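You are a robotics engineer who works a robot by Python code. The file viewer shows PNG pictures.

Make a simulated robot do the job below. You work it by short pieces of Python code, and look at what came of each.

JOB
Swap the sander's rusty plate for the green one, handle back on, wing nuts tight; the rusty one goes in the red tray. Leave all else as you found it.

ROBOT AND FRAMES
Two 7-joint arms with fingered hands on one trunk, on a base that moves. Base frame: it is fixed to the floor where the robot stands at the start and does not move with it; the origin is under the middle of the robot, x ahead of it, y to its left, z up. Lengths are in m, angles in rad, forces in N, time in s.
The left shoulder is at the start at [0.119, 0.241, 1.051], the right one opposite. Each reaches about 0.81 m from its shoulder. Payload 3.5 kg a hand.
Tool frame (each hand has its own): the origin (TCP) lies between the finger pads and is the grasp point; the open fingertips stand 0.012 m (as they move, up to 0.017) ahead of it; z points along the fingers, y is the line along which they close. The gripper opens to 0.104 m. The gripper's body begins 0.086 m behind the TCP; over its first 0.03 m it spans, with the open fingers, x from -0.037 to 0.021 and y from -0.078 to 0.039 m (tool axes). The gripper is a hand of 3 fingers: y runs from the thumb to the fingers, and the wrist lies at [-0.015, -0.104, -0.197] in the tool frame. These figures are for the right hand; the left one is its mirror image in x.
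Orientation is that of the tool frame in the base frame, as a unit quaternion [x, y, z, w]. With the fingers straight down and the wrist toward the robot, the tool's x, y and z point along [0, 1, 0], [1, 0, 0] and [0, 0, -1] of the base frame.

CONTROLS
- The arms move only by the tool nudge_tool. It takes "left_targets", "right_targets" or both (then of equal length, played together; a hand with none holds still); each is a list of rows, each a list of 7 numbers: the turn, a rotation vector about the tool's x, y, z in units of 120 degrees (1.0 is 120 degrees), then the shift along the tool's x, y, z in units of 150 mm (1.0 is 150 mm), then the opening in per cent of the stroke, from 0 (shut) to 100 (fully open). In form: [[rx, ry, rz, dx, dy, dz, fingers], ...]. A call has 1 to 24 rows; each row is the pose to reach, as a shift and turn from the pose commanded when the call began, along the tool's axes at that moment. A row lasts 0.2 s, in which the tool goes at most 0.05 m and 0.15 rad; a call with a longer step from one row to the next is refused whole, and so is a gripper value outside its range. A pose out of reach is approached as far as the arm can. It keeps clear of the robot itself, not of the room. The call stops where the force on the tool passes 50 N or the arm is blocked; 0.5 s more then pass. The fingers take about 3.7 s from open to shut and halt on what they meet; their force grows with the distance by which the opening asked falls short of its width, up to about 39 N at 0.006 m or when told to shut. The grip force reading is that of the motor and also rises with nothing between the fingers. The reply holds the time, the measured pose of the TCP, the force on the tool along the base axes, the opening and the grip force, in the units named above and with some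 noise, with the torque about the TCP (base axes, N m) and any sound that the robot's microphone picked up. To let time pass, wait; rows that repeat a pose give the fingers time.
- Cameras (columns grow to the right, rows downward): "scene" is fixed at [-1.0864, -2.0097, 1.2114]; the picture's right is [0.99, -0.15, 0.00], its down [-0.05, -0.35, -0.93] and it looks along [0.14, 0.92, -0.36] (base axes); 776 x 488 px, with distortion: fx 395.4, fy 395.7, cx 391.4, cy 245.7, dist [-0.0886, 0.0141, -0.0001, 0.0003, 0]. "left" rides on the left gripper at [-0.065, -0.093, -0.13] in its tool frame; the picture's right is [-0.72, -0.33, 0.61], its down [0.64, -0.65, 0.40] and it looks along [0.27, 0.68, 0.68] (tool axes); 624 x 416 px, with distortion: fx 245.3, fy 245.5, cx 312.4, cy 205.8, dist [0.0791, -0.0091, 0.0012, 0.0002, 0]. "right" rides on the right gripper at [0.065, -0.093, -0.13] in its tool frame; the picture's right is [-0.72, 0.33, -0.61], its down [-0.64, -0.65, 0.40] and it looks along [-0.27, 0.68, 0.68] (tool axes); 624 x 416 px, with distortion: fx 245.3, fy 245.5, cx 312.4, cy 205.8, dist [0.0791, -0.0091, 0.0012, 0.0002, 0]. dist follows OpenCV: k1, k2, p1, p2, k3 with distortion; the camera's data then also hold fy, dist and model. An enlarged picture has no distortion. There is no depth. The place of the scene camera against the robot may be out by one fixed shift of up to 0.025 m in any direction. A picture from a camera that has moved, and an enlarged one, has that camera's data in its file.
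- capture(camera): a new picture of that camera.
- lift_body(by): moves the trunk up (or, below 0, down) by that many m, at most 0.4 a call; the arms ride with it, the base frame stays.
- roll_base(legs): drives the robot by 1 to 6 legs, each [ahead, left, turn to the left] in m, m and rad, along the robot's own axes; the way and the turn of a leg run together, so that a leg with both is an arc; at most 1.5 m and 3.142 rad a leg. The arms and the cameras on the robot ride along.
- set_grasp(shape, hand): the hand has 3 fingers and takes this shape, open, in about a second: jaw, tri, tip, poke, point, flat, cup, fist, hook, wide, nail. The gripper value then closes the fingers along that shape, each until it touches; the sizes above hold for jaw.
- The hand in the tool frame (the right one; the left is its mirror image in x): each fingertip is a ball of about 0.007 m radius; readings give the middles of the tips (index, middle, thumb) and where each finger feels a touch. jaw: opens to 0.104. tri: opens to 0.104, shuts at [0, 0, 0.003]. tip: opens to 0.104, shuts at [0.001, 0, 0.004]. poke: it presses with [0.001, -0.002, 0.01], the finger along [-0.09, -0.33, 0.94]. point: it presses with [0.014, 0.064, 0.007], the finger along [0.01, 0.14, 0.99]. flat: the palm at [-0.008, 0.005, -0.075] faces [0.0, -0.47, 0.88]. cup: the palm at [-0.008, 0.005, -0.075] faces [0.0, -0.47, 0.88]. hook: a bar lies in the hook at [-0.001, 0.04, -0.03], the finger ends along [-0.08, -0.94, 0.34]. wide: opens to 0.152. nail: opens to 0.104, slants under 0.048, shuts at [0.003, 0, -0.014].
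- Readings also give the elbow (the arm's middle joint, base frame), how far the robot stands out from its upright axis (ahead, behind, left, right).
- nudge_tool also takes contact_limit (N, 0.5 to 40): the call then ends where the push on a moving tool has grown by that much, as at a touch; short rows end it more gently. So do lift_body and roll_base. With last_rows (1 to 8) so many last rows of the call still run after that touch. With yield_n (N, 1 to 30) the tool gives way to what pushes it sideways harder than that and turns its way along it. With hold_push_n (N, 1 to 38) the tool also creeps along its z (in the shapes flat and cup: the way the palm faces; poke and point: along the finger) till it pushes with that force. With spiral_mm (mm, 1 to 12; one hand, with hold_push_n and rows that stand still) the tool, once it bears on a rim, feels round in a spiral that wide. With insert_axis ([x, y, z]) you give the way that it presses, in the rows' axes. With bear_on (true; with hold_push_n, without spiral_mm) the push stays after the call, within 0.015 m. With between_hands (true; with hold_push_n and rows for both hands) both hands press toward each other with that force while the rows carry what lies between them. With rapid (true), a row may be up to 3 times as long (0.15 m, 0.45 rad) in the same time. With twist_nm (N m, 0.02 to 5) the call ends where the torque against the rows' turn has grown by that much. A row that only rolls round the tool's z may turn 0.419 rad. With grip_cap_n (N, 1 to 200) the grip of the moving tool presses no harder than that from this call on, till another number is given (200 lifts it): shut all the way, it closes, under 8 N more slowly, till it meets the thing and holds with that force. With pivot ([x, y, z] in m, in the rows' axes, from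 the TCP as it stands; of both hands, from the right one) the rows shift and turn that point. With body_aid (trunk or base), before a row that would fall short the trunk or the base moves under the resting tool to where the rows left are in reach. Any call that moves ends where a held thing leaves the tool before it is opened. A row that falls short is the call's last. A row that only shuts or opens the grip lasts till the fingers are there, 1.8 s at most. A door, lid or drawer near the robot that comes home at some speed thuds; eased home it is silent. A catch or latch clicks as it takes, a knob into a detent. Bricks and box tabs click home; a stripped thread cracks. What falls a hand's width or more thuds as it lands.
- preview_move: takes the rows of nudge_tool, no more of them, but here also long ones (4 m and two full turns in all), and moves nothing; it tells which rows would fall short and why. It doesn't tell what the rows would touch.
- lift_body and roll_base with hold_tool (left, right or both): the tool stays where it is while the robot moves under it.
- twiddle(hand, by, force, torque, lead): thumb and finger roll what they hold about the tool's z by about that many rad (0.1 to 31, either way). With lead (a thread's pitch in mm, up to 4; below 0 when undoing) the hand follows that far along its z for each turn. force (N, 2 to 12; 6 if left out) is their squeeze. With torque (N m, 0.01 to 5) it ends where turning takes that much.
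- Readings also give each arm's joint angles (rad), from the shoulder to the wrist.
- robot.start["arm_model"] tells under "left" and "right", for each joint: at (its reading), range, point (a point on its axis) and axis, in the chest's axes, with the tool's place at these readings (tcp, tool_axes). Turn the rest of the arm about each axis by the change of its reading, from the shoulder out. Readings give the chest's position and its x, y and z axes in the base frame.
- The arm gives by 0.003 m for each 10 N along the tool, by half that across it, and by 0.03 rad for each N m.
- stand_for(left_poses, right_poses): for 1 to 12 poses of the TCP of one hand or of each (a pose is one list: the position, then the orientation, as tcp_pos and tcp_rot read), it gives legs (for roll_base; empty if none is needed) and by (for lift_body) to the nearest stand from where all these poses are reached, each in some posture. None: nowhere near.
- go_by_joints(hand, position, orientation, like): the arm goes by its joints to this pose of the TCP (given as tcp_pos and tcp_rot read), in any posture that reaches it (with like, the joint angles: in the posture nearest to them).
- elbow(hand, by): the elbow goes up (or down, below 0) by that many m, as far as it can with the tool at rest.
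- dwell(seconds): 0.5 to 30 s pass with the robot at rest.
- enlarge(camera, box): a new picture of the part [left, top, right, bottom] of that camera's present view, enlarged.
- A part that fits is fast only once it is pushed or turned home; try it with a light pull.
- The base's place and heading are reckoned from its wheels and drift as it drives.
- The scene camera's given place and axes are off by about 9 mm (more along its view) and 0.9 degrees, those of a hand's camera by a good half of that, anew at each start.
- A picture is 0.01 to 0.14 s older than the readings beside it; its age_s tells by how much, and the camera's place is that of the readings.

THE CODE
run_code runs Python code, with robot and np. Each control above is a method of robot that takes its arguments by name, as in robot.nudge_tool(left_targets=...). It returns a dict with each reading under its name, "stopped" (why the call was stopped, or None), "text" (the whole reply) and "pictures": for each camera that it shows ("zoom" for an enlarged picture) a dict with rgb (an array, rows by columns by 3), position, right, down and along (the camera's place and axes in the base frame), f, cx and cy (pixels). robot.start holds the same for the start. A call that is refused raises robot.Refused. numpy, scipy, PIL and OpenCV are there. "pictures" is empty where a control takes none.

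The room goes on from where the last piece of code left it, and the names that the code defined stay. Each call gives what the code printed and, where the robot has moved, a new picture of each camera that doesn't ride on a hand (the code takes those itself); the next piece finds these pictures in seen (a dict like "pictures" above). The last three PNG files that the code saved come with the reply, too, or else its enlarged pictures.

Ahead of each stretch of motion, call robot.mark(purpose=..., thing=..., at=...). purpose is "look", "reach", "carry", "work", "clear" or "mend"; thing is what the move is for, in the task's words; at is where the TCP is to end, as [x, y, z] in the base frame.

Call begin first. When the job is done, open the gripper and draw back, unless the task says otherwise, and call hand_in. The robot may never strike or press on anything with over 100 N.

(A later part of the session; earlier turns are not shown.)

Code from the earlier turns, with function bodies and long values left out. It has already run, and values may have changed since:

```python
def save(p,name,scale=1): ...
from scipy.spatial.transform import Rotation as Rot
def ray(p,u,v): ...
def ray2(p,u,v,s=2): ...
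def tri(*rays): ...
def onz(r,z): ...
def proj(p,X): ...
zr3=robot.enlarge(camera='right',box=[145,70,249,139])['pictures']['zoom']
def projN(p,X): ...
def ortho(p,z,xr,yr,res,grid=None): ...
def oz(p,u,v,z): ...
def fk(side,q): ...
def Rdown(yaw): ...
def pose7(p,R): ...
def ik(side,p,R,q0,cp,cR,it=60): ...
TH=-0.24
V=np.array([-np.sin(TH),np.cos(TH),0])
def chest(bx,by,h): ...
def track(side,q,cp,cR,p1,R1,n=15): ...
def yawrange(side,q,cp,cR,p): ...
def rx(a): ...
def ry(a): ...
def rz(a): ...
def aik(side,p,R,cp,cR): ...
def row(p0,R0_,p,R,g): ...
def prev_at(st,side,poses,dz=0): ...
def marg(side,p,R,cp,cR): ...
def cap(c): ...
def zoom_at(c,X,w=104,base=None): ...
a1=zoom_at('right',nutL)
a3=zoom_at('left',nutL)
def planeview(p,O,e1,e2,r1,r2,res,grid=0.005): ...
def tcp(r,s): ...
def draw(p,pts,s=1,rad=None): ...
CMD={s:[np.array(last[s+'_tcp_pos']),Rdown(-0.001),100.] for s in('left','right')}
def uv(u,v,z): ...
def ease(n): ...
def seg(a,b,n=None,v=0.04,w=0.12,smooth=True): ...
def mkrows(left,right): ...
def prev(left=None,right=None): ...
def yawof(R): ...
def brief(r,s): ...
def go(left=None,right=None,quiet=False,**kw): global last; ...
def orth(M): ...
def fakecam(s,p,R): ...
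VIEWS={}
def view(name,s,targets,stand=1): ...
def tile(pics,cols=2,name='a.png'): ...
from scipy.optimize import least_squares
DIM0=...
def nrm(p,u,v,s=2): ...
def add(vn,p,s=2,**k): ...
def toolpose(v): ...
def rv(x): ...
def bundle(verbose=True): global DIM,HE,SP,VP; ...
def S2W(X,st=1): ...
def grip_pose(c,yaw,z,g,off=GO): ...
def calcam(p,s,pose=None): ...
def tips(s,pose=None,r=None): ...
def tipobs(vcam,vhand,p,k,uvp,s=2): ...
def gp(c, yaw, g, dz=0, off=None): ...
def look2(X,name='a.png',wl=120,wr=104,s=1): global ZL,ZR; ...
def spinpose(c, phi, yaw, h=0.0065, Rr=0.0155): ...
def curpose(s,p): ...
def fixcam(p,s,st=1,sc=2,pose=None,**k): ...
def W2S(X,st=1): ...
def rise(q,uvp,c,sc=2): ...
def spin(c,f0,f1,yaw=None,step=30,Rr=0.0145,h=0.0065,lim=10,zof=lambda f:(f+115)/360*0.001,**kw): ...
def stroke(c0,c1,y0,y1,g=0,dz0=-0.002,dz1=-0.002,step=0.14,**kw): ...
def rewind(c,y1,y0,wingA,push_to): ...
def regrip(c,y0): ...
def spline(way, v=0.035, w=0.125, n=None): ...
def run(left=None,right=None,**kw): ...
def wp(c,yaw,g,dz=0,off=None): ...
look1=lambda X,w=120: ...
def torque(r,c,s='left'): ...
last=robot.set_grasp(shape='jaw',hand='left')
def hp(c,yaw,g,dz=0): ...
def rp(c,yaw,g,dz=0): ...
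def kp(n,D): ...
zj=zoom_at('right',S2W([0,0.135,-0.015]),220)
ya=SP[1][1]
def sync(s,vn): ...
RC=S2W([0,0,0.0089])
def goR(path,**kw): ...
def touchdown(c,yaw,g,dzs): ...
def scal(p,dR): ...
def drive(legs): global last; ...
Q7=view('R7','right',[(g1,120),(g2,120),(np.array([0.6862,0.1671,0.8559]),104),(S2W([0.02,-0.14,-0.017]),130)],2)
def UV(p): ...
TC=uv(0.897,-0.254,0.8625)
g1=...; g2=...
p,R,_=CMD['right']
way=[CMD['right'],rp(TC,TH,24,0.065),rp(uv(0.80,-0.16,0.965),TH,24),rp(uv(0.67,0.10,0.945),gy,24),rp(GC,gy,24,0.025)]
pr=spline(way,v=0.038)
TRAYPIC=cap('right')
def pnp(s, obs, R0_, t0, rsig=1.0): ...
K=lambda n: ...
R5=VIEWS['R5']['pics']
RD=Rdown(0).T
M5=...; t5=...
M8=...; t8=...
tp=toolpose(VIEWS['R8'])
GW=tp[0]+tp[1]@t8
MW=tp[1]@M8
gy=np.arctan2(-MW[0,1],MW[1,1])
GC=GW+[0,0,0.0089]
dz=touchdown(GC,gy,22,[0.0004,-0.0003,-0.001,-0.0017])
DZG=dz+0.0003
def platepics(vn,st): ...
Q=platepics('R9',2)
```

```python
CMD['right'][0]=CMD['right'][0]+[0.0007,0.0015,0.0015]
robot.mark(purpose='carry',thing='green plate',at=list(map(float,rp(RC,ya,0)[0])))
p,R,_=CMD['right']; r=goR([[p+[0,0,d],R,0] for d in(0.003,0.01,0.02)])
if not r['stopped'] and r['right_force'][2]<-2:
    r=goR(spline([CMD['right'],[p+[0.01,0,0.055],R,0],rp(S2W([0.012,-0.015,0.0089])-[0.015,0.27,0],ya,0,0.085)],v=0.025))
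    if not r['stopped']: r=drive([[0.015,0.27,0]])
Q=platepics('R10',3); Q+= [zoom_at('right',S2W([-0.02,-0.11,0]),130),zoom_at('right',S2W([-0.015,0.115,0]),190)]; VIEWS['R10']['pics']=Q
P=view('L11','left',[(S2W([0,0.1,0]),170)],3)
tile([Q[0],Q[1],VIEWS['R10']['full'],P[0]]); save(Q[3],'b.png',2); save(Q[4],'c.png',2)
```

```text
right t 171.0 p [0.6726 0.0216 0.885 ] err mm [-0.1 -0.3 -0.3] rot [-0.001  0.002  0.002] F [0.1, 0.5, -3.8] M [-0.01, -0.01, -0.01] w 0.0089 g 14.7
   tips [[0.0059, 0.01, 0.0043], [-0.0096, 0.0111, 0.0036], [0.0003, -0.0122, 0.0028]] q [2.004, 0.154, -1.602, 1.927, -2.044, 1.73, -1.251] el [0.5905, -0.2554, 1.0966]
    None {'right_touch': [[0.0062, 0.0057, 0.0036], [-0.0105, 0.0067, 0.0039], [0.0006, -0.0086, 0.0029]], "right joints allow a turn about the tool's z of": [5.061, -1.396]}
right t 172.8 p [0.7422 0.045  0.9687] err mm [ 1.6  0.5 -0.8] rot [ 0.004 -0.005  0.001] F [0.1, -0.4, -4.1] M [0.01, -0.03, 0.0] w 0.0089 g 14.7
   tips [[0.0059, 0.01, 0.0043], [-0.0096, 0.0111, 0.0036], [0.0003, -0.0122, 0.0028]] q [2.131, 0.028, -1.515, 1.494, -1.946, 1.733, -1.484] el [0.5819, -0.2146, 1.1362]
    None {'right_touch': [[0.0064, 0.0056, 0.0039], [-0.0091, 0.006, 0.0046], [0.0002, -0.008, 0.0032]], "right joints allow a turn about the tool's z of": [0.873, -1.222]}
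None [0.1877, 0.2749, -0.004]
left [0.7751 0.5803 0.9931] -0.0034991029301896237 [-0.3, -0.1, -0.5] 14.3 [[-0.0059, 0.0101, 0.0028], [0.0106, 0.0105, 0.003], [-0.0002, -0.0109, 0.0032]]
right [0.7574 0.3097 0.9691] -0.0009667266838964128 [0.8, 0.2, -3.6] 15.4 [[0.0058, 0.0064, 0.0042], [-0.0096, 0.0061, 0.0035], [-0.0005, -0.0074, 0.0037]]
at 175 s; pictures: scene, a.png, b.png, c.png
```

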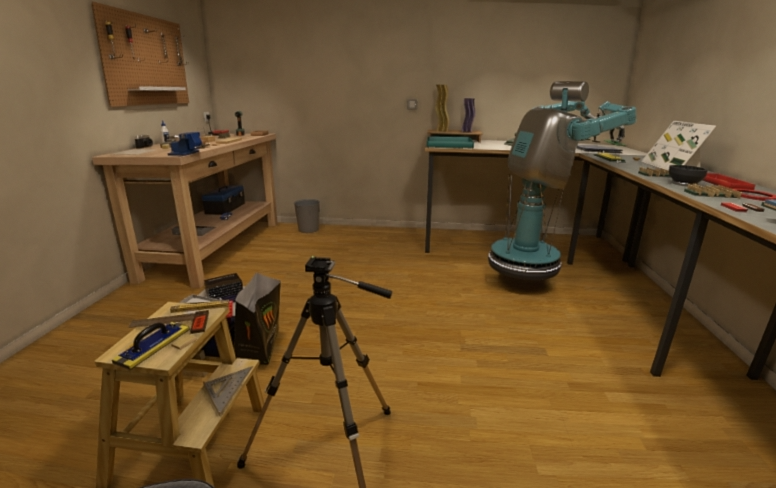

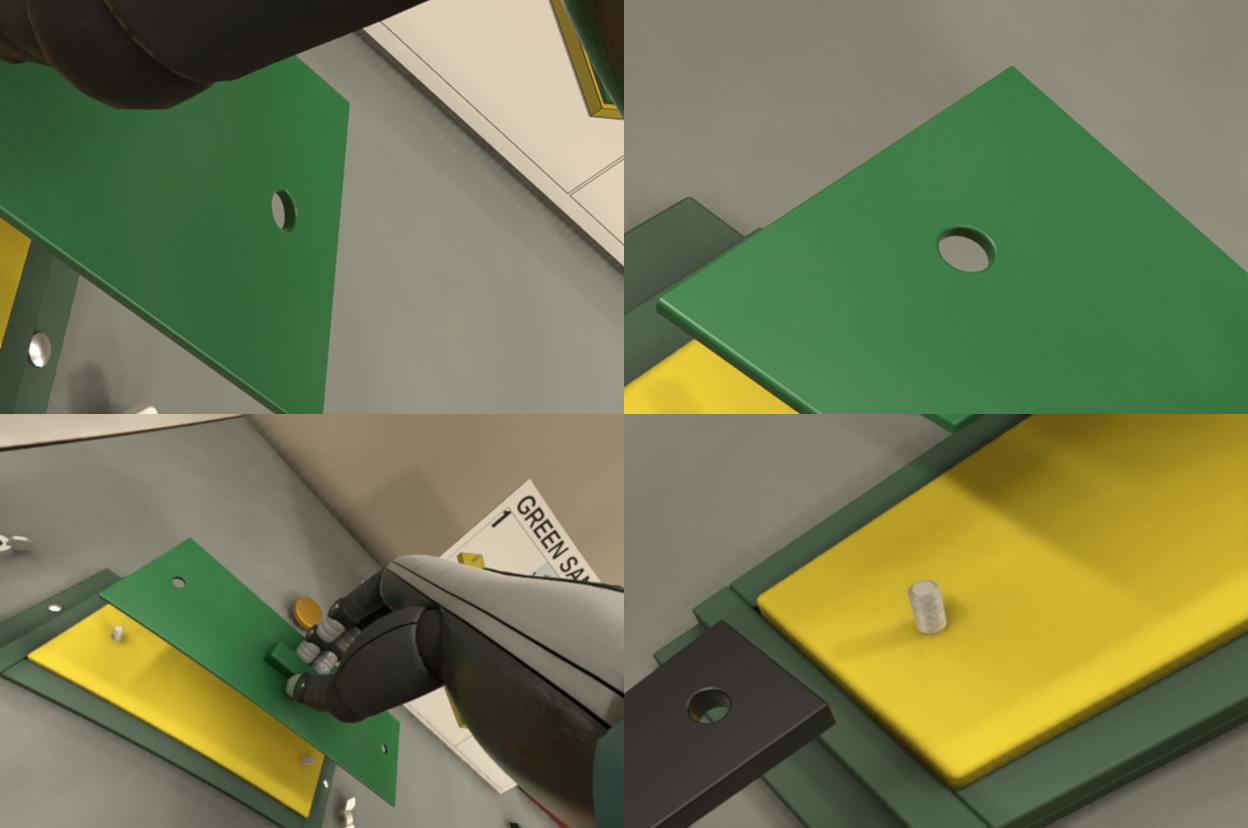

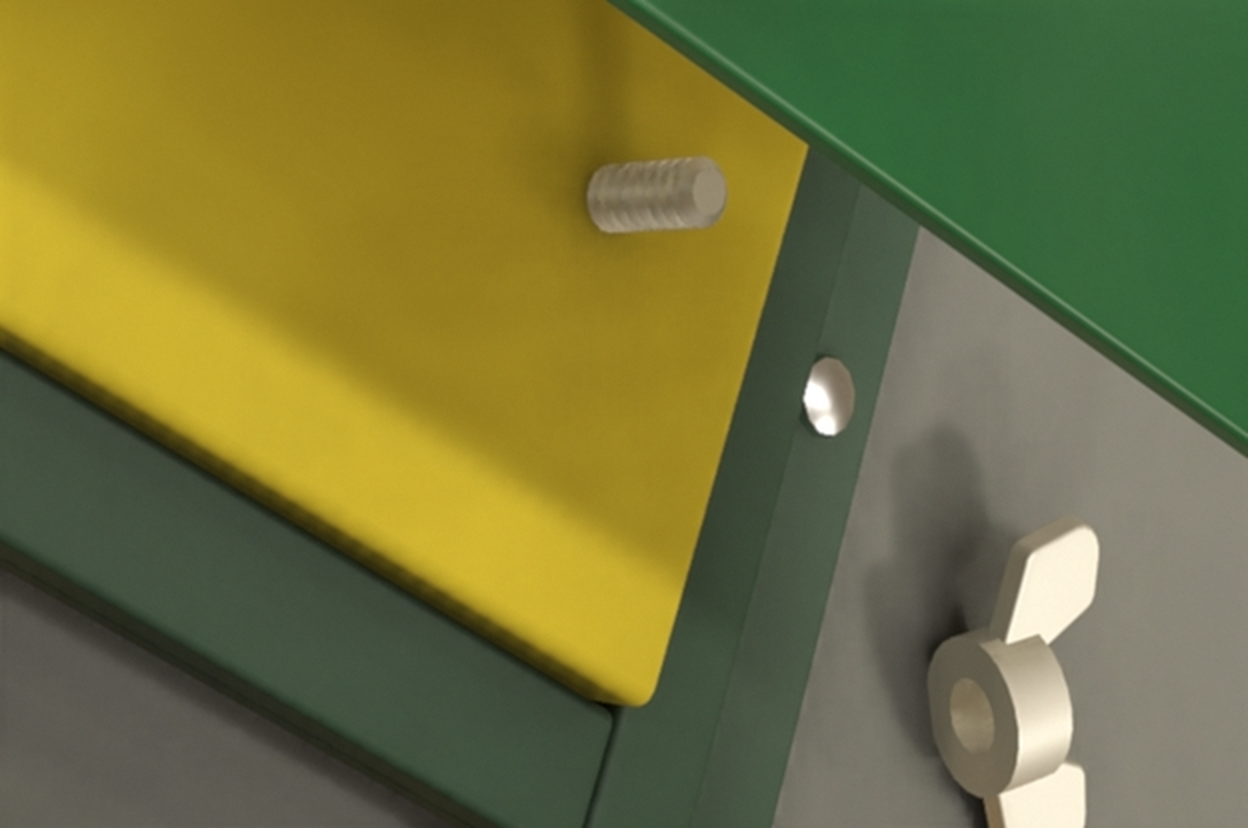

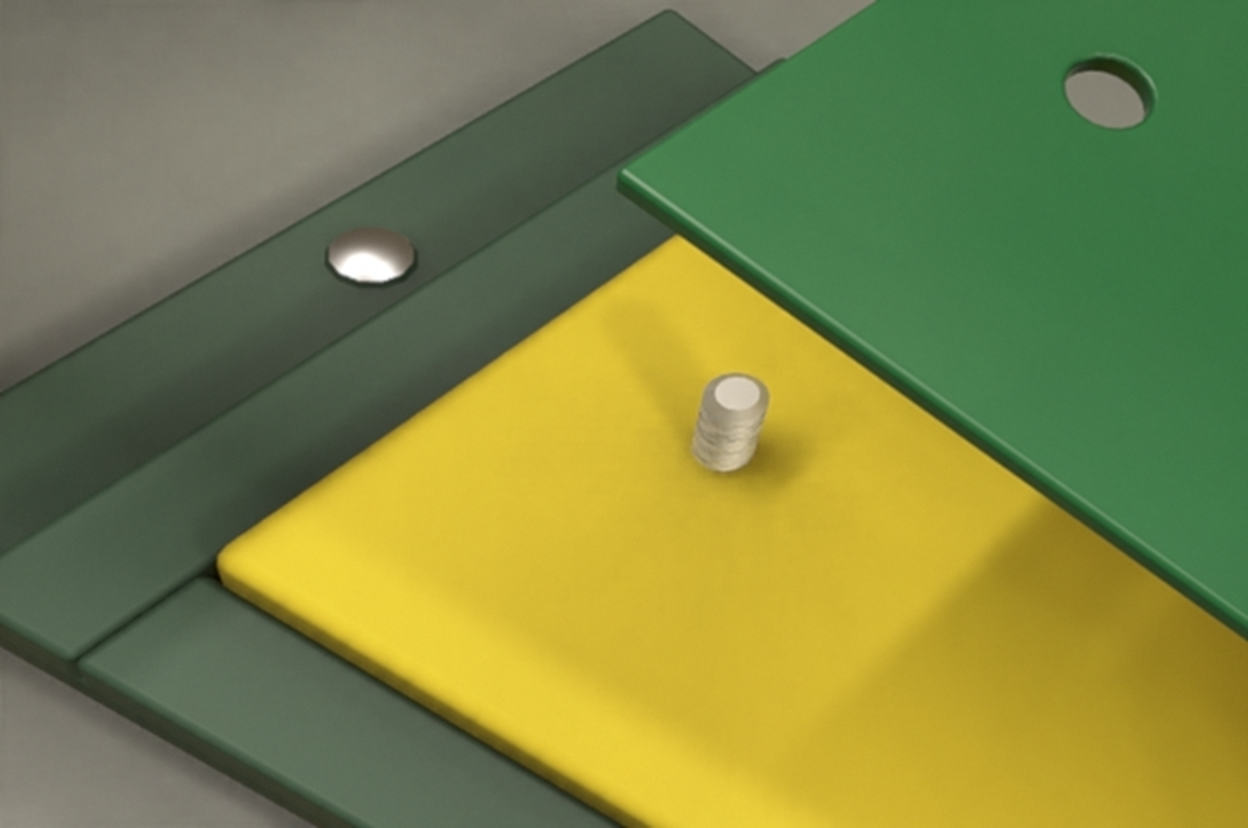

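```python
DIM0['cl']=0.1185
_kp2=kp
def kp(n,D):
    if n[0]=='c': return np.array([(-1 if n[2]=='n' else 1)*D['jw']+D['jb'],(-1 if n[1]=='R' else 1)*D['cl']+D['ja'],D['j1']])
    return _kp2(n,D)
add('R1',a1,cLf=(808,304),cLn=(42,636)); add('L1',a3,cLn=(724,806),cLf=(437,438)); add('R0',zr3,cRn=(313,719),cRf=(877,565)); add('R4',zj,cLf=(902,281),cLn=(246,760))
add('R10',Q[3],tR=(709,192),sR=(829,396)); add('R10',Q[4],tL=(737,392),sL=(371,255),jLf=(669,9),cLn=(79,659))
add('L11',P[0],1,tL=(299,175),wLf=(69,195),jLf=(29,242),cLf=(106,172))
bundle(False); print(SP,DIM['cl'])
tS,MS=pnp('right',[(Q[3],(709,192),2,K('tR')),(Q[3],(829,396),2,K('sR')),(Q[4],(737,392),2,K('tL')),(Q[4],(371,255),2,K('sL')),(Q[4],(669,9),2,K('jLf')),(Q[4],(79,659),2,K('cLn'))],RD,np.array([0.015,-0.012,0.097]))
tG,MG=pnp('right',[(Q[0],(350,103),1,K('pRf')),(Q[0],(284.5,210),1,K('hR')),(Q[1],(388,66),1,K('pLf')),(Q[1],(34,300),1,K('pLn')),(Q[1],(343,249),1,K('hL'))],RD,np.array([0,0,0.013]))
print('sander',tS,Rot.from_matrix(MS@RD.T).as_rotvec(),'plate',tG,Rot.from_matrix(MG@RD.T).as_rotvec())
def align(s,tS,MS,tG,MG,h):
    # tool pose that puts the held model at height h over the sander frame
    dR=MS@MG.T; dt=tS+MS@np.array([0,0,h])-dR@tG
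    print('  step mm',dt*1000,'rot',Rot.from_matrix(dR).as_rotvec())
    return [CMD[s][0]+CMD[s][1]@dt,CMD[s][1]@dR,CMD[s][2]]
tgt=align('right',tS,MS,tG,MG,0.0205); print(tgt)
r=goR(spline([CMD['right'],[tgt[0]+[0,0,0.025],tgt[1],0],tgt],v=0.018))
Q=platepics('R11',3); Q+= [zoom_at('right',S2W([-0.04,-0.125,-0.005]),130),zoom_at('right',S2W([-0.025,0.13,-0.012]),170)]; VIEWS['R11']['pics']=Q
P=view('L12','left',[(S2W([0,0.1,0.015]),130)],3)
tile([Q[0],Q[1],VIEWS['R11']['full'],P[0]]); save(Q[3],'b.png',2); save(Q[4],'c.png',2)
```

```text
{0: (array([0.7463, 0.3333, 0.8721]), np.float64(-0.2578789855930772)), 1: (array([0.7474, 0.3306, 0.8721]), np.float64(-0.2598971871341619)), 3: (array([0.7478, 0.3282, 0.8721]), np.float64(-0.26770404319791635))} 0.12045707354178427
  pnp res px [-0.1 -0.2 -0.1 -0.  -0.  -0.4  0.7  0.2  0.3 -0.1 -0.7  0.5]
  pnp res px [-0.1 -0.7  0.   0.3  0.9  0.3 -0.5 -0.3 -0.2  0.3]
sander [ 0.0145 -0.0143  0.0969] [-0.0028 -0.0063  0.0073] plate [-0.0018 -0.0007  0.0134] [-0.0029  0.0302 -0.002 ]
  step mm [ 16.8995 -13.6303  63.0463] rot [ 0.0003 -0.0365  0.0094]
[array([0.7489, 0.3298, 0.9061]), array([[ 0.2667,  0.9638, -0.0045],
       [ 0.9633, -0.2667, -0.031 ],
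       [-0.0311,  0.0039, -0.9995]]), 0.0]
right t 176.5 p [0.7482 0.331  0.906 ] err mm [-0.7  1.2 -0.1] rot [ 0.004 -0.002 -0.001] F [0.6, -0.2, -3.2] M [0.0, -0.01, 0.0] w 0.0089 g 14.9
   tips [[0.0059, 0.01, 0.0043], [-0.0096, 0.0111, 0.0036], [0.0003, -0.0122, 0.0028]] q [2.046, -0.049, -1.611, 1.489, -2.009, 1.7, -1.389] el [0.6013, 0.072, 1.1081]
    None {'right_touch': [[0.0061, 0.0068, 0.0037], [-0.0101, 0.0063, 0.004], [-0.0006, -0.0081, 0.003]], "right joints allow a turn about the tool's z of": [0.873, -1.396]}
at 176 s; pictures: scene, a.png, b.png, c.png
```

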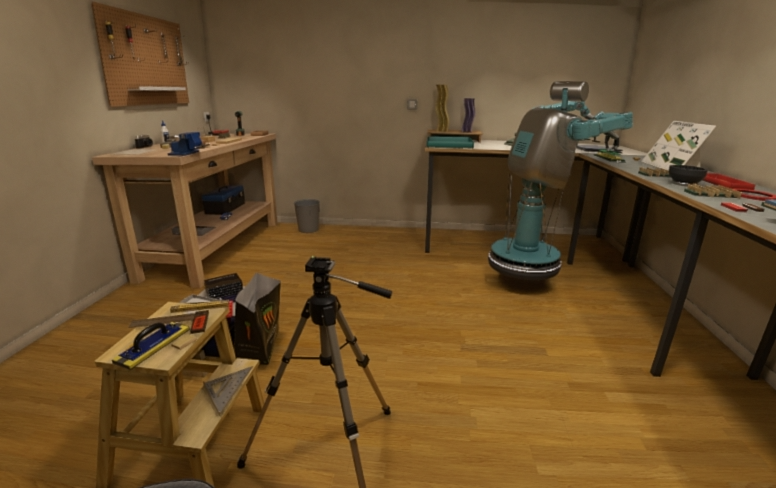

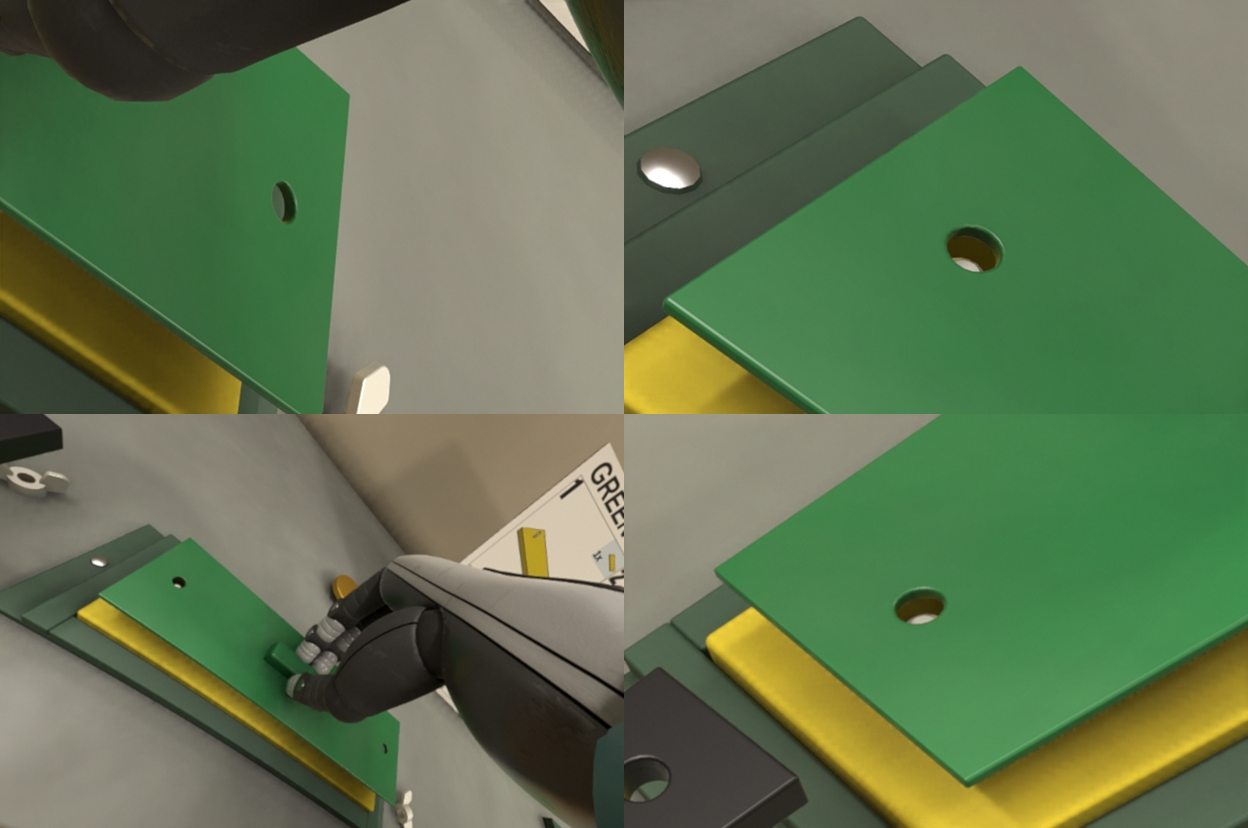

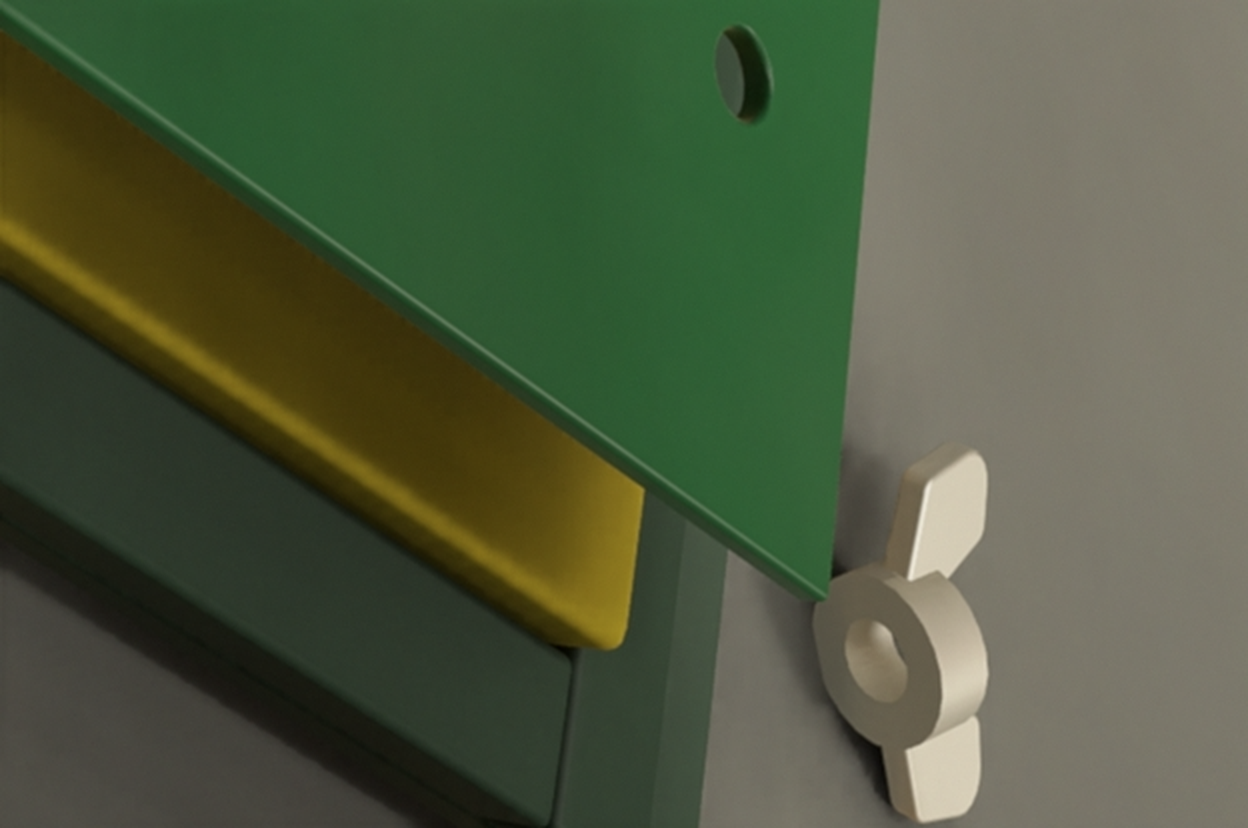

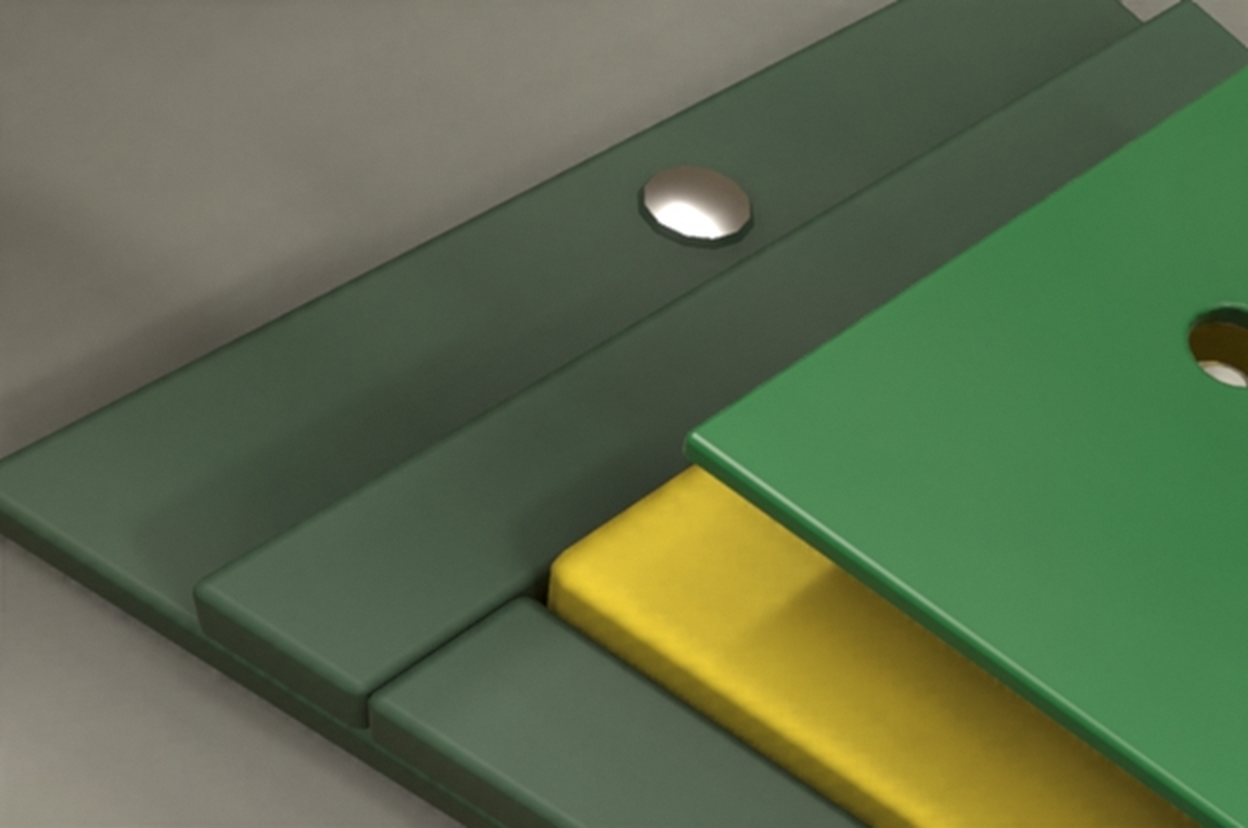

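```python
zj=zoom_at('right',S2W([-0.042,-0.125,-0.012]),110); save(zj,'a.png',2)
```

```text
at 176 s; pictures: a.png
```

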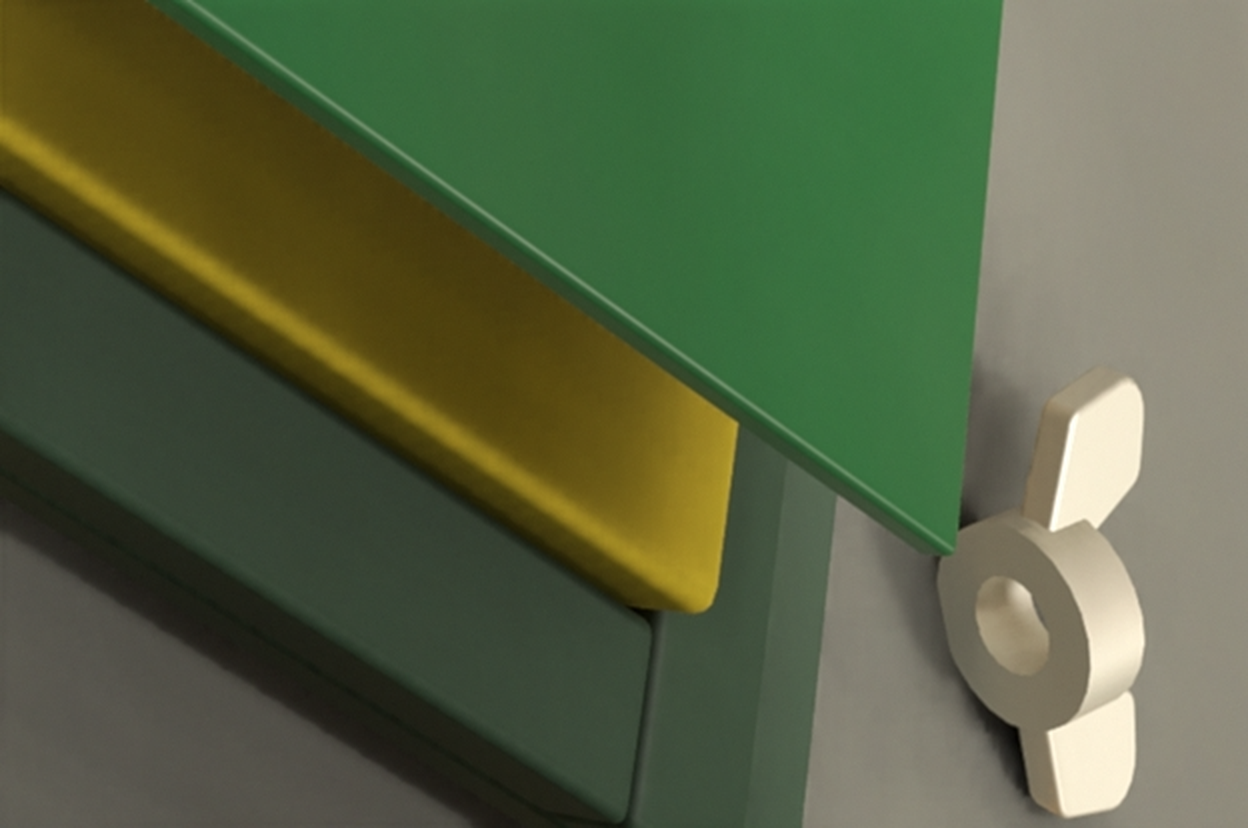

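```python
tS,MS=pnp('right',[(zj,(628,828),2,K('cRn')),(Q[4],(697,204),2,K('sL')),(Q[4],(197,585),2,K('wLn')),(Q[4],(369,698),2,K('cLn')),(Q[1],(238,15),1,K('jLf')),(Q[1],(323,54),1,K('wLf'))],RD,np.array([0.0,0,0.034]))
tG,MG=pnp('right',[(Q[0],(350,95),1,K('pRf')),(Q[3],(744,75),2,K('hR')),(zj,(955,556),2,K('pRn')),(Q[1],(396,66),1,K('pLf')),(Q[4],(687,433),2,K('pLn')),(Q[1],(351,249),1,K('hL'))],RD,np.array([0,0,0.013]))
for n in('hL','hR'): print(n,(MS.T@(tG+MG@K(n)-tS)-K(n))*1000)
tp=toolpose(VIEWS['R11']); print('sander by this view',tp[0]+tp[1]@tS,Rot.from_matrix(tp[1]@MS).as_rotvec())
tgt=align('right',tS,MS,tG,MG,0.0205)
```

```text
pnp res px [-0.  -0.1  0.7 -0.5  0.1  1.  -0.7 -0.8 -1.   0.7  1.1 -0.3]
  pnp res px [-0.3 -0.5 -0.4 -0.   0.4  0.4  0.5 -0.2  0.5  0.6 -0.9 -0.5]
hL [-0.5744  0.4416 20.3305]
hR [-0.4149  0.4419 20.6401]
sander by this view [0.7478 0.3278 0.872 ] [ 0.0035 -0.0008 -0.2689]
  step mm [-0.4637  0.5935  0.004 ] rot [0.0073 0.0016 0.0006]
at 176 s; pictures: none, as the robot has not moved
```

```python
seat=[tgt[0]-[0,0,0.0205],CMD['right'][1].copy(),0]
def at(h,g=0): return [seat[0]+[0,0,h],seat[1],g]
r=goR([at(h) for h in(0.018,0.016,0.0145,0.013,0.0115)],contact_limit=2.5)
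Q=platepics('R12',3); tile([Q[0],Q[1],Q[2],zoom_at('left',S2W([0,0.1,0.015]),130)])
```

```text
right t 178.0 p [0.7488 0.3306 0.8967] err mm [-0.6  1.4 -0.4] rot [ 0.004 -0.002 -0.001] F [-0.9, 0.0, -3.7] M [-0.01, -0.02, 0.04] w 0.0085 g 14.9
   tips [[0.0059, 0.01, 0.0043], [-0.0115, 0.011, 0.0042], [0.0003, -0.0122, 0.0028]] q [2.03, -0.049, -1.625, 1.489, -2.021, 1.688, -1.382] el [0.6007, 0.0717, 1.1038]
    None {'right_touch': [[0.0056, 0.0061, 0.0036], [-0.0123, 0.0062, 0.0042], [-0.0004, -0.0085, 0.0025]], "right joints allow a turn about the tool's z of": [0.873, -1.396]}
at 178 s; pictures: scene, a.png
```

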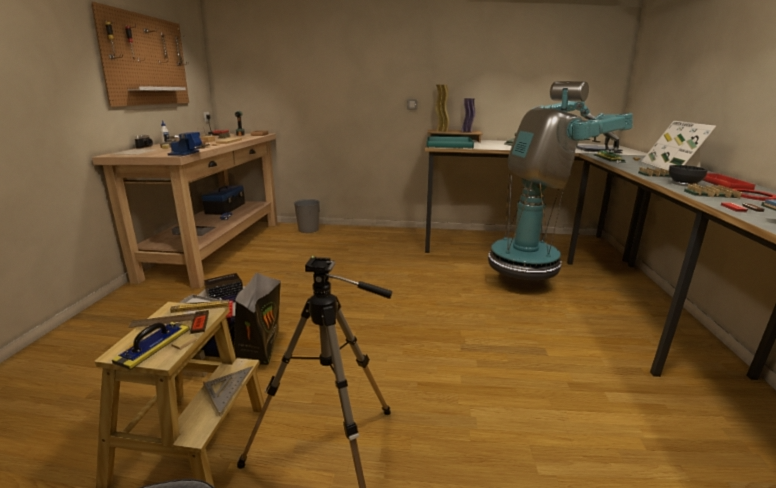

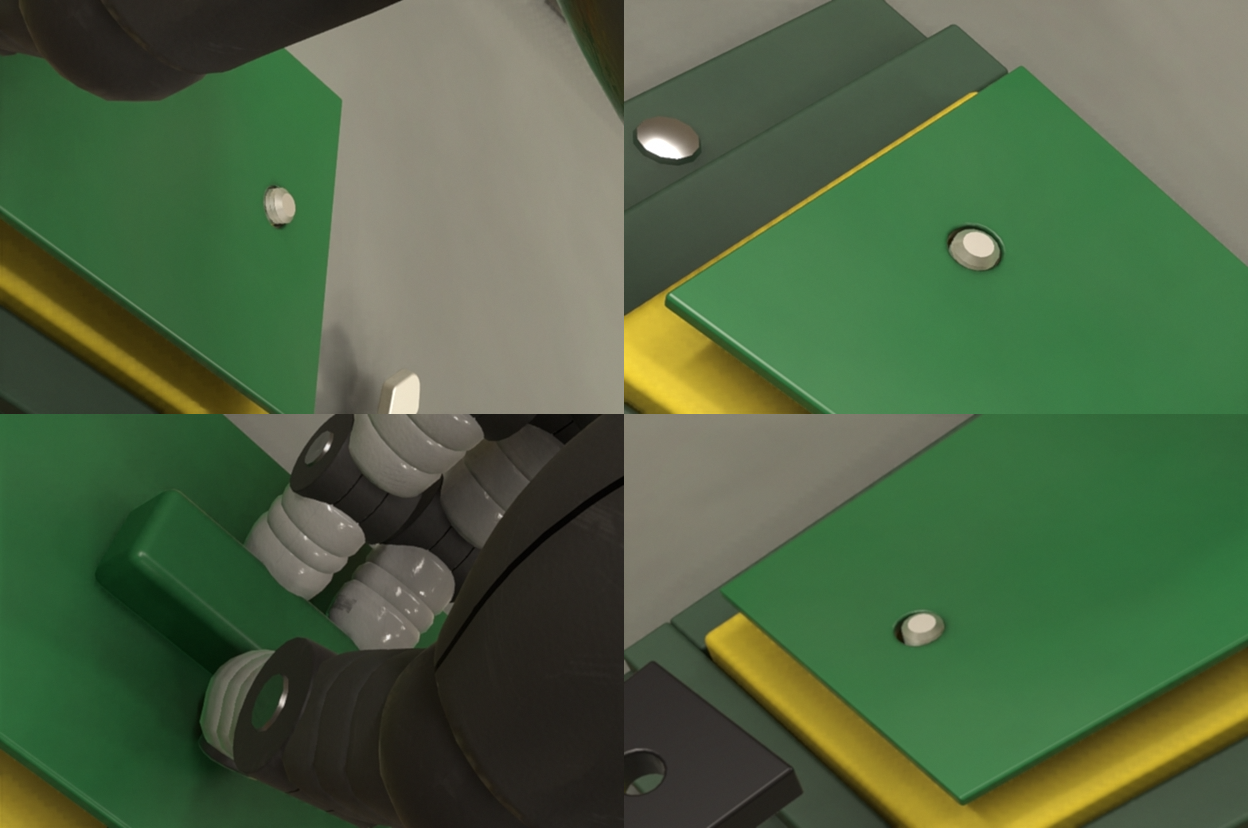

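```python
seat[0]=seat[0]-0.0003*V
r=goR([at(h) for h in(0.008,0.004,0.0015,0,-0.001,-0.002)],contact_limit=7)
Q=platepics('R13',3); tile([Q[0],Q[1],zoom_at('right',S2W([-0.035,-0.11,0],3),130),zoom_at('left',S2W([0,0.1,0.0]),130)])
```

```text
right t 179.5 p [0.7503 0.3313 0.8854] err mm [1.  2.3 1.8] rot [ 0.004 -0.002  0.001] F [-0.3, 0.0, 0.2] M [0.01, 0.04, 0.03] w 0.0084 g 14.8
   tips [[0.0059, 0.01, 0.0043], [-0.0115, 0.011, 0.0042], [0.0003, -0.0122, 0.0028]] q [2.011, -0.045, -1.642, 1.497, -2.037, 1.672, -1.368] el [0.6052, 0.0739, 1.0951]
    None {'right_touch': [[0.0052, 0.0058, 0.0036], [-0.0119, 0.0062, 0.0043], [0.0002, -0.0088, 0.0029]], "right joints allow a turn about the tool's z of": [0.873, -1.396]}
at 180 s; pictures: scene, a.png
```

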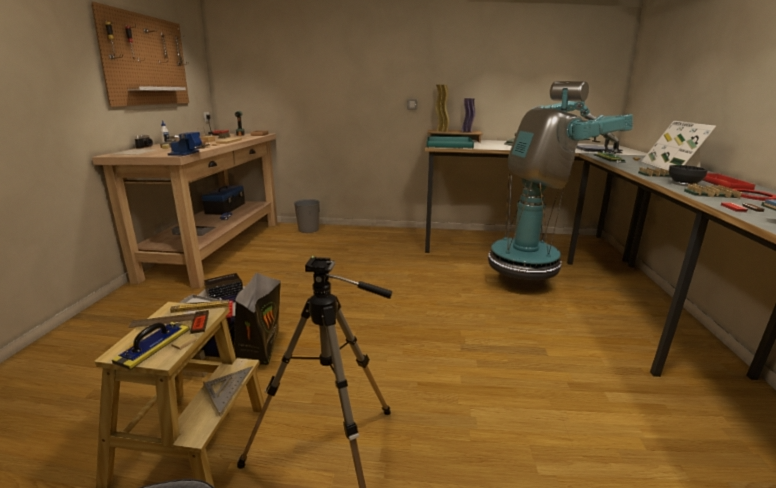

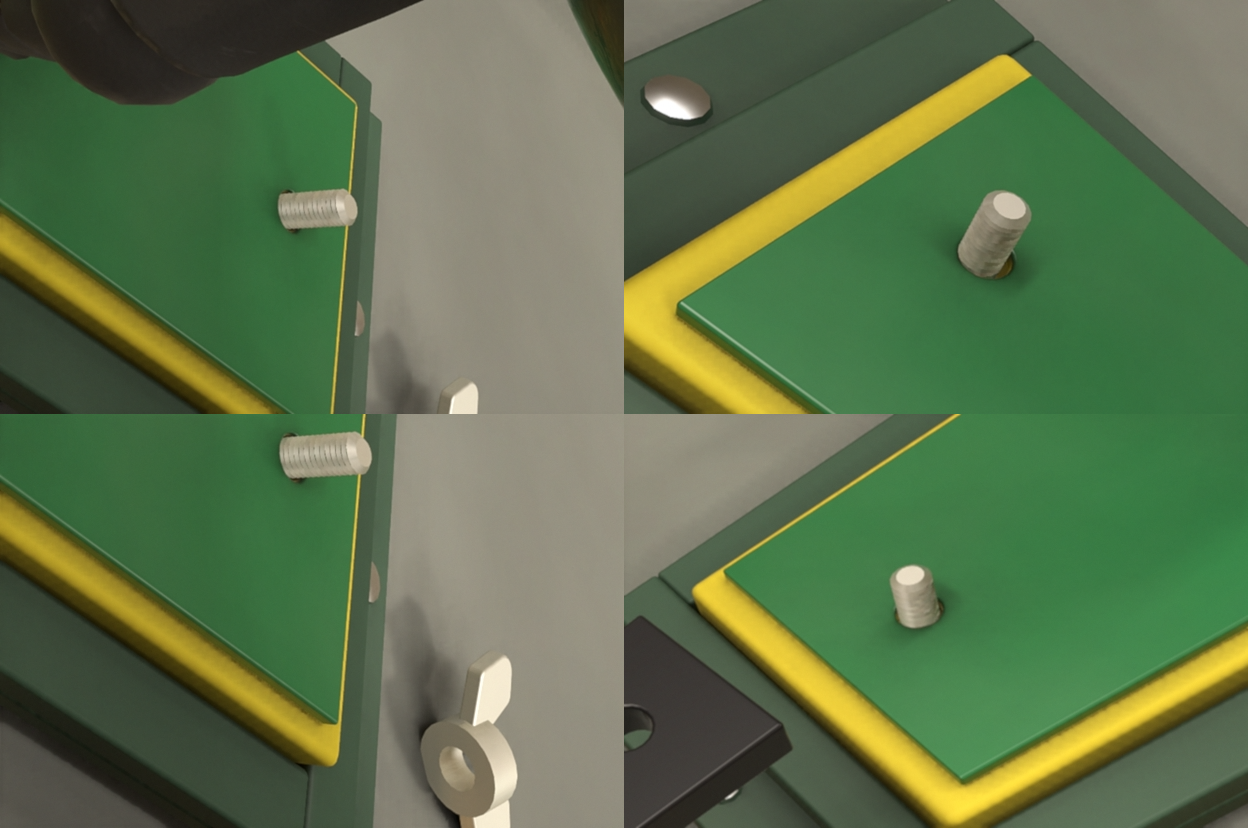

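```python
add('R13',Q[0],1,tR=(350,208)); add('R13',Q[1],1,tL=(385,206),sL=(53,97))
ST=3; ya=SP[3][1]
def S3(X): return S2W(X,3)
robot.mark(purpose='clear',thing='green plate',at=list(map(float,uv(0.69,0.12,0.98))))
r=goR([at(-0.001,26)]*3)
HC=S3([0,0,0.0164+0.0375])
robot.mark(purpose='carry',thing='handle',at=list(map(float,hp(HC,ya,0)[0])))
pr=spline([CMD['right'],at(0.05,30),rp(S3([0.01,-0.15,0.095]),ya+0.25,30),[uv(0.69,0.12,0.98),Rdown(0.47)@rx(np.array(-0.4)),30]],v=0.03,w=0.1)
pl=spline([CMD['left'],hp(HC,ya,0,0.05)],v=0.028)
pl=[CMD['left']]*(len(pr)-len(pl))+pl; print(len(pr)); r=run(pl,pr)
def handlepics(vn):
    p,R=tcp(last,'left'); c=p+R@np.array([0.0015,-0.003,0.05])
    return view(vn,'left',[(c-0.09*R[:,0]+[0,0,-0.015],165),(c+0.09*R[:,0]+[0,0,-0.015],150)],3)
P=handlepics('L13'); save(P[0],'a.png',2); save(P[1],'b.png',2)
Q=view('R14','right',[(S3([0,-0.12,-0.005]),180)],3); save(Q[0],'c.png',2)
```

```text
right t 181.6 p [0.7507 0.3311 0.8852] err mm [1.4 2.1 0.6] rot [ 0.001 -0.002 -0.001] F [-0.4, 0.5, 0.9] M [0.02, 0.05, -0.02] w 0.0258 g 0.1
   tips [[0.0062, 0.02, 0.0041], [-0.0108, 0.0199, 0.0033], [0.0, -0.0201, 0.003]] q [2.011, -0.047, -1.642, 1.494, -2.037, 1.674, -1.368] el [0.6052, 0.0739, 1.0951]
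    None {'right_mean force': [-0.57, 0.0, 0.13], 'right_touch': [None, None, [0.0032, -0.0241, 0.0121]], "right joints allow a turn about the tool's z of": [0.873, -1.396]}
17
left t 185.6 p [0.7454 0.3266 0.9815] err mm [-1.8 -0.2  1.9] rot [0.003 0.003 0.005] F [0.7, 0.3, -0.7] M [0.0, -0.01, 0.0] w 0.0155 g 14.0
   tips [[-0.0061, 0.0143, 0.0037], [0.0103, 0.0156, 0.0038], [-0.0003, -0.0163, 0.0031]] q [2.278, 0.538, -1.655, 1.941, -1.838, 1.292, -1.913] el [0.562, 0.6413, 1.1616]
    None {'left_touch': [[-0.0056, 0.0104, 0.0025], [0.0112, 0.0104, 0.0024], [0.0006, -0.0107, 0.0034]], "left joints allow a turn about the tool's z of": [0.698, -2.443]}
right t 185.6 p [ 0.6981 -0.0441  0.98  ] err mm [-0.6  3.4  0. ] rot [ 0.005 -0.003 -0.002] F [0.5, 0.1, 1.1] M [-0.04, 0.01, 0.0] w 0.0306 g 0.0
   tips [[0.0064, 0.0217, 0.0043], [-0.0108, 0.0232, 0.0037], [0.0002, -0.0239, 0.0035]] q [1.895, 1.641, -1.349, 2.244, -1.59, 0.74, -2.93] el [0.3095, -0.2705, 1.0583]
    None {"right joints allow a turn about the tool's z of": [5.934, 0.0]}
at 186 s; pictures: scene, a.png, b.png, c.png
```

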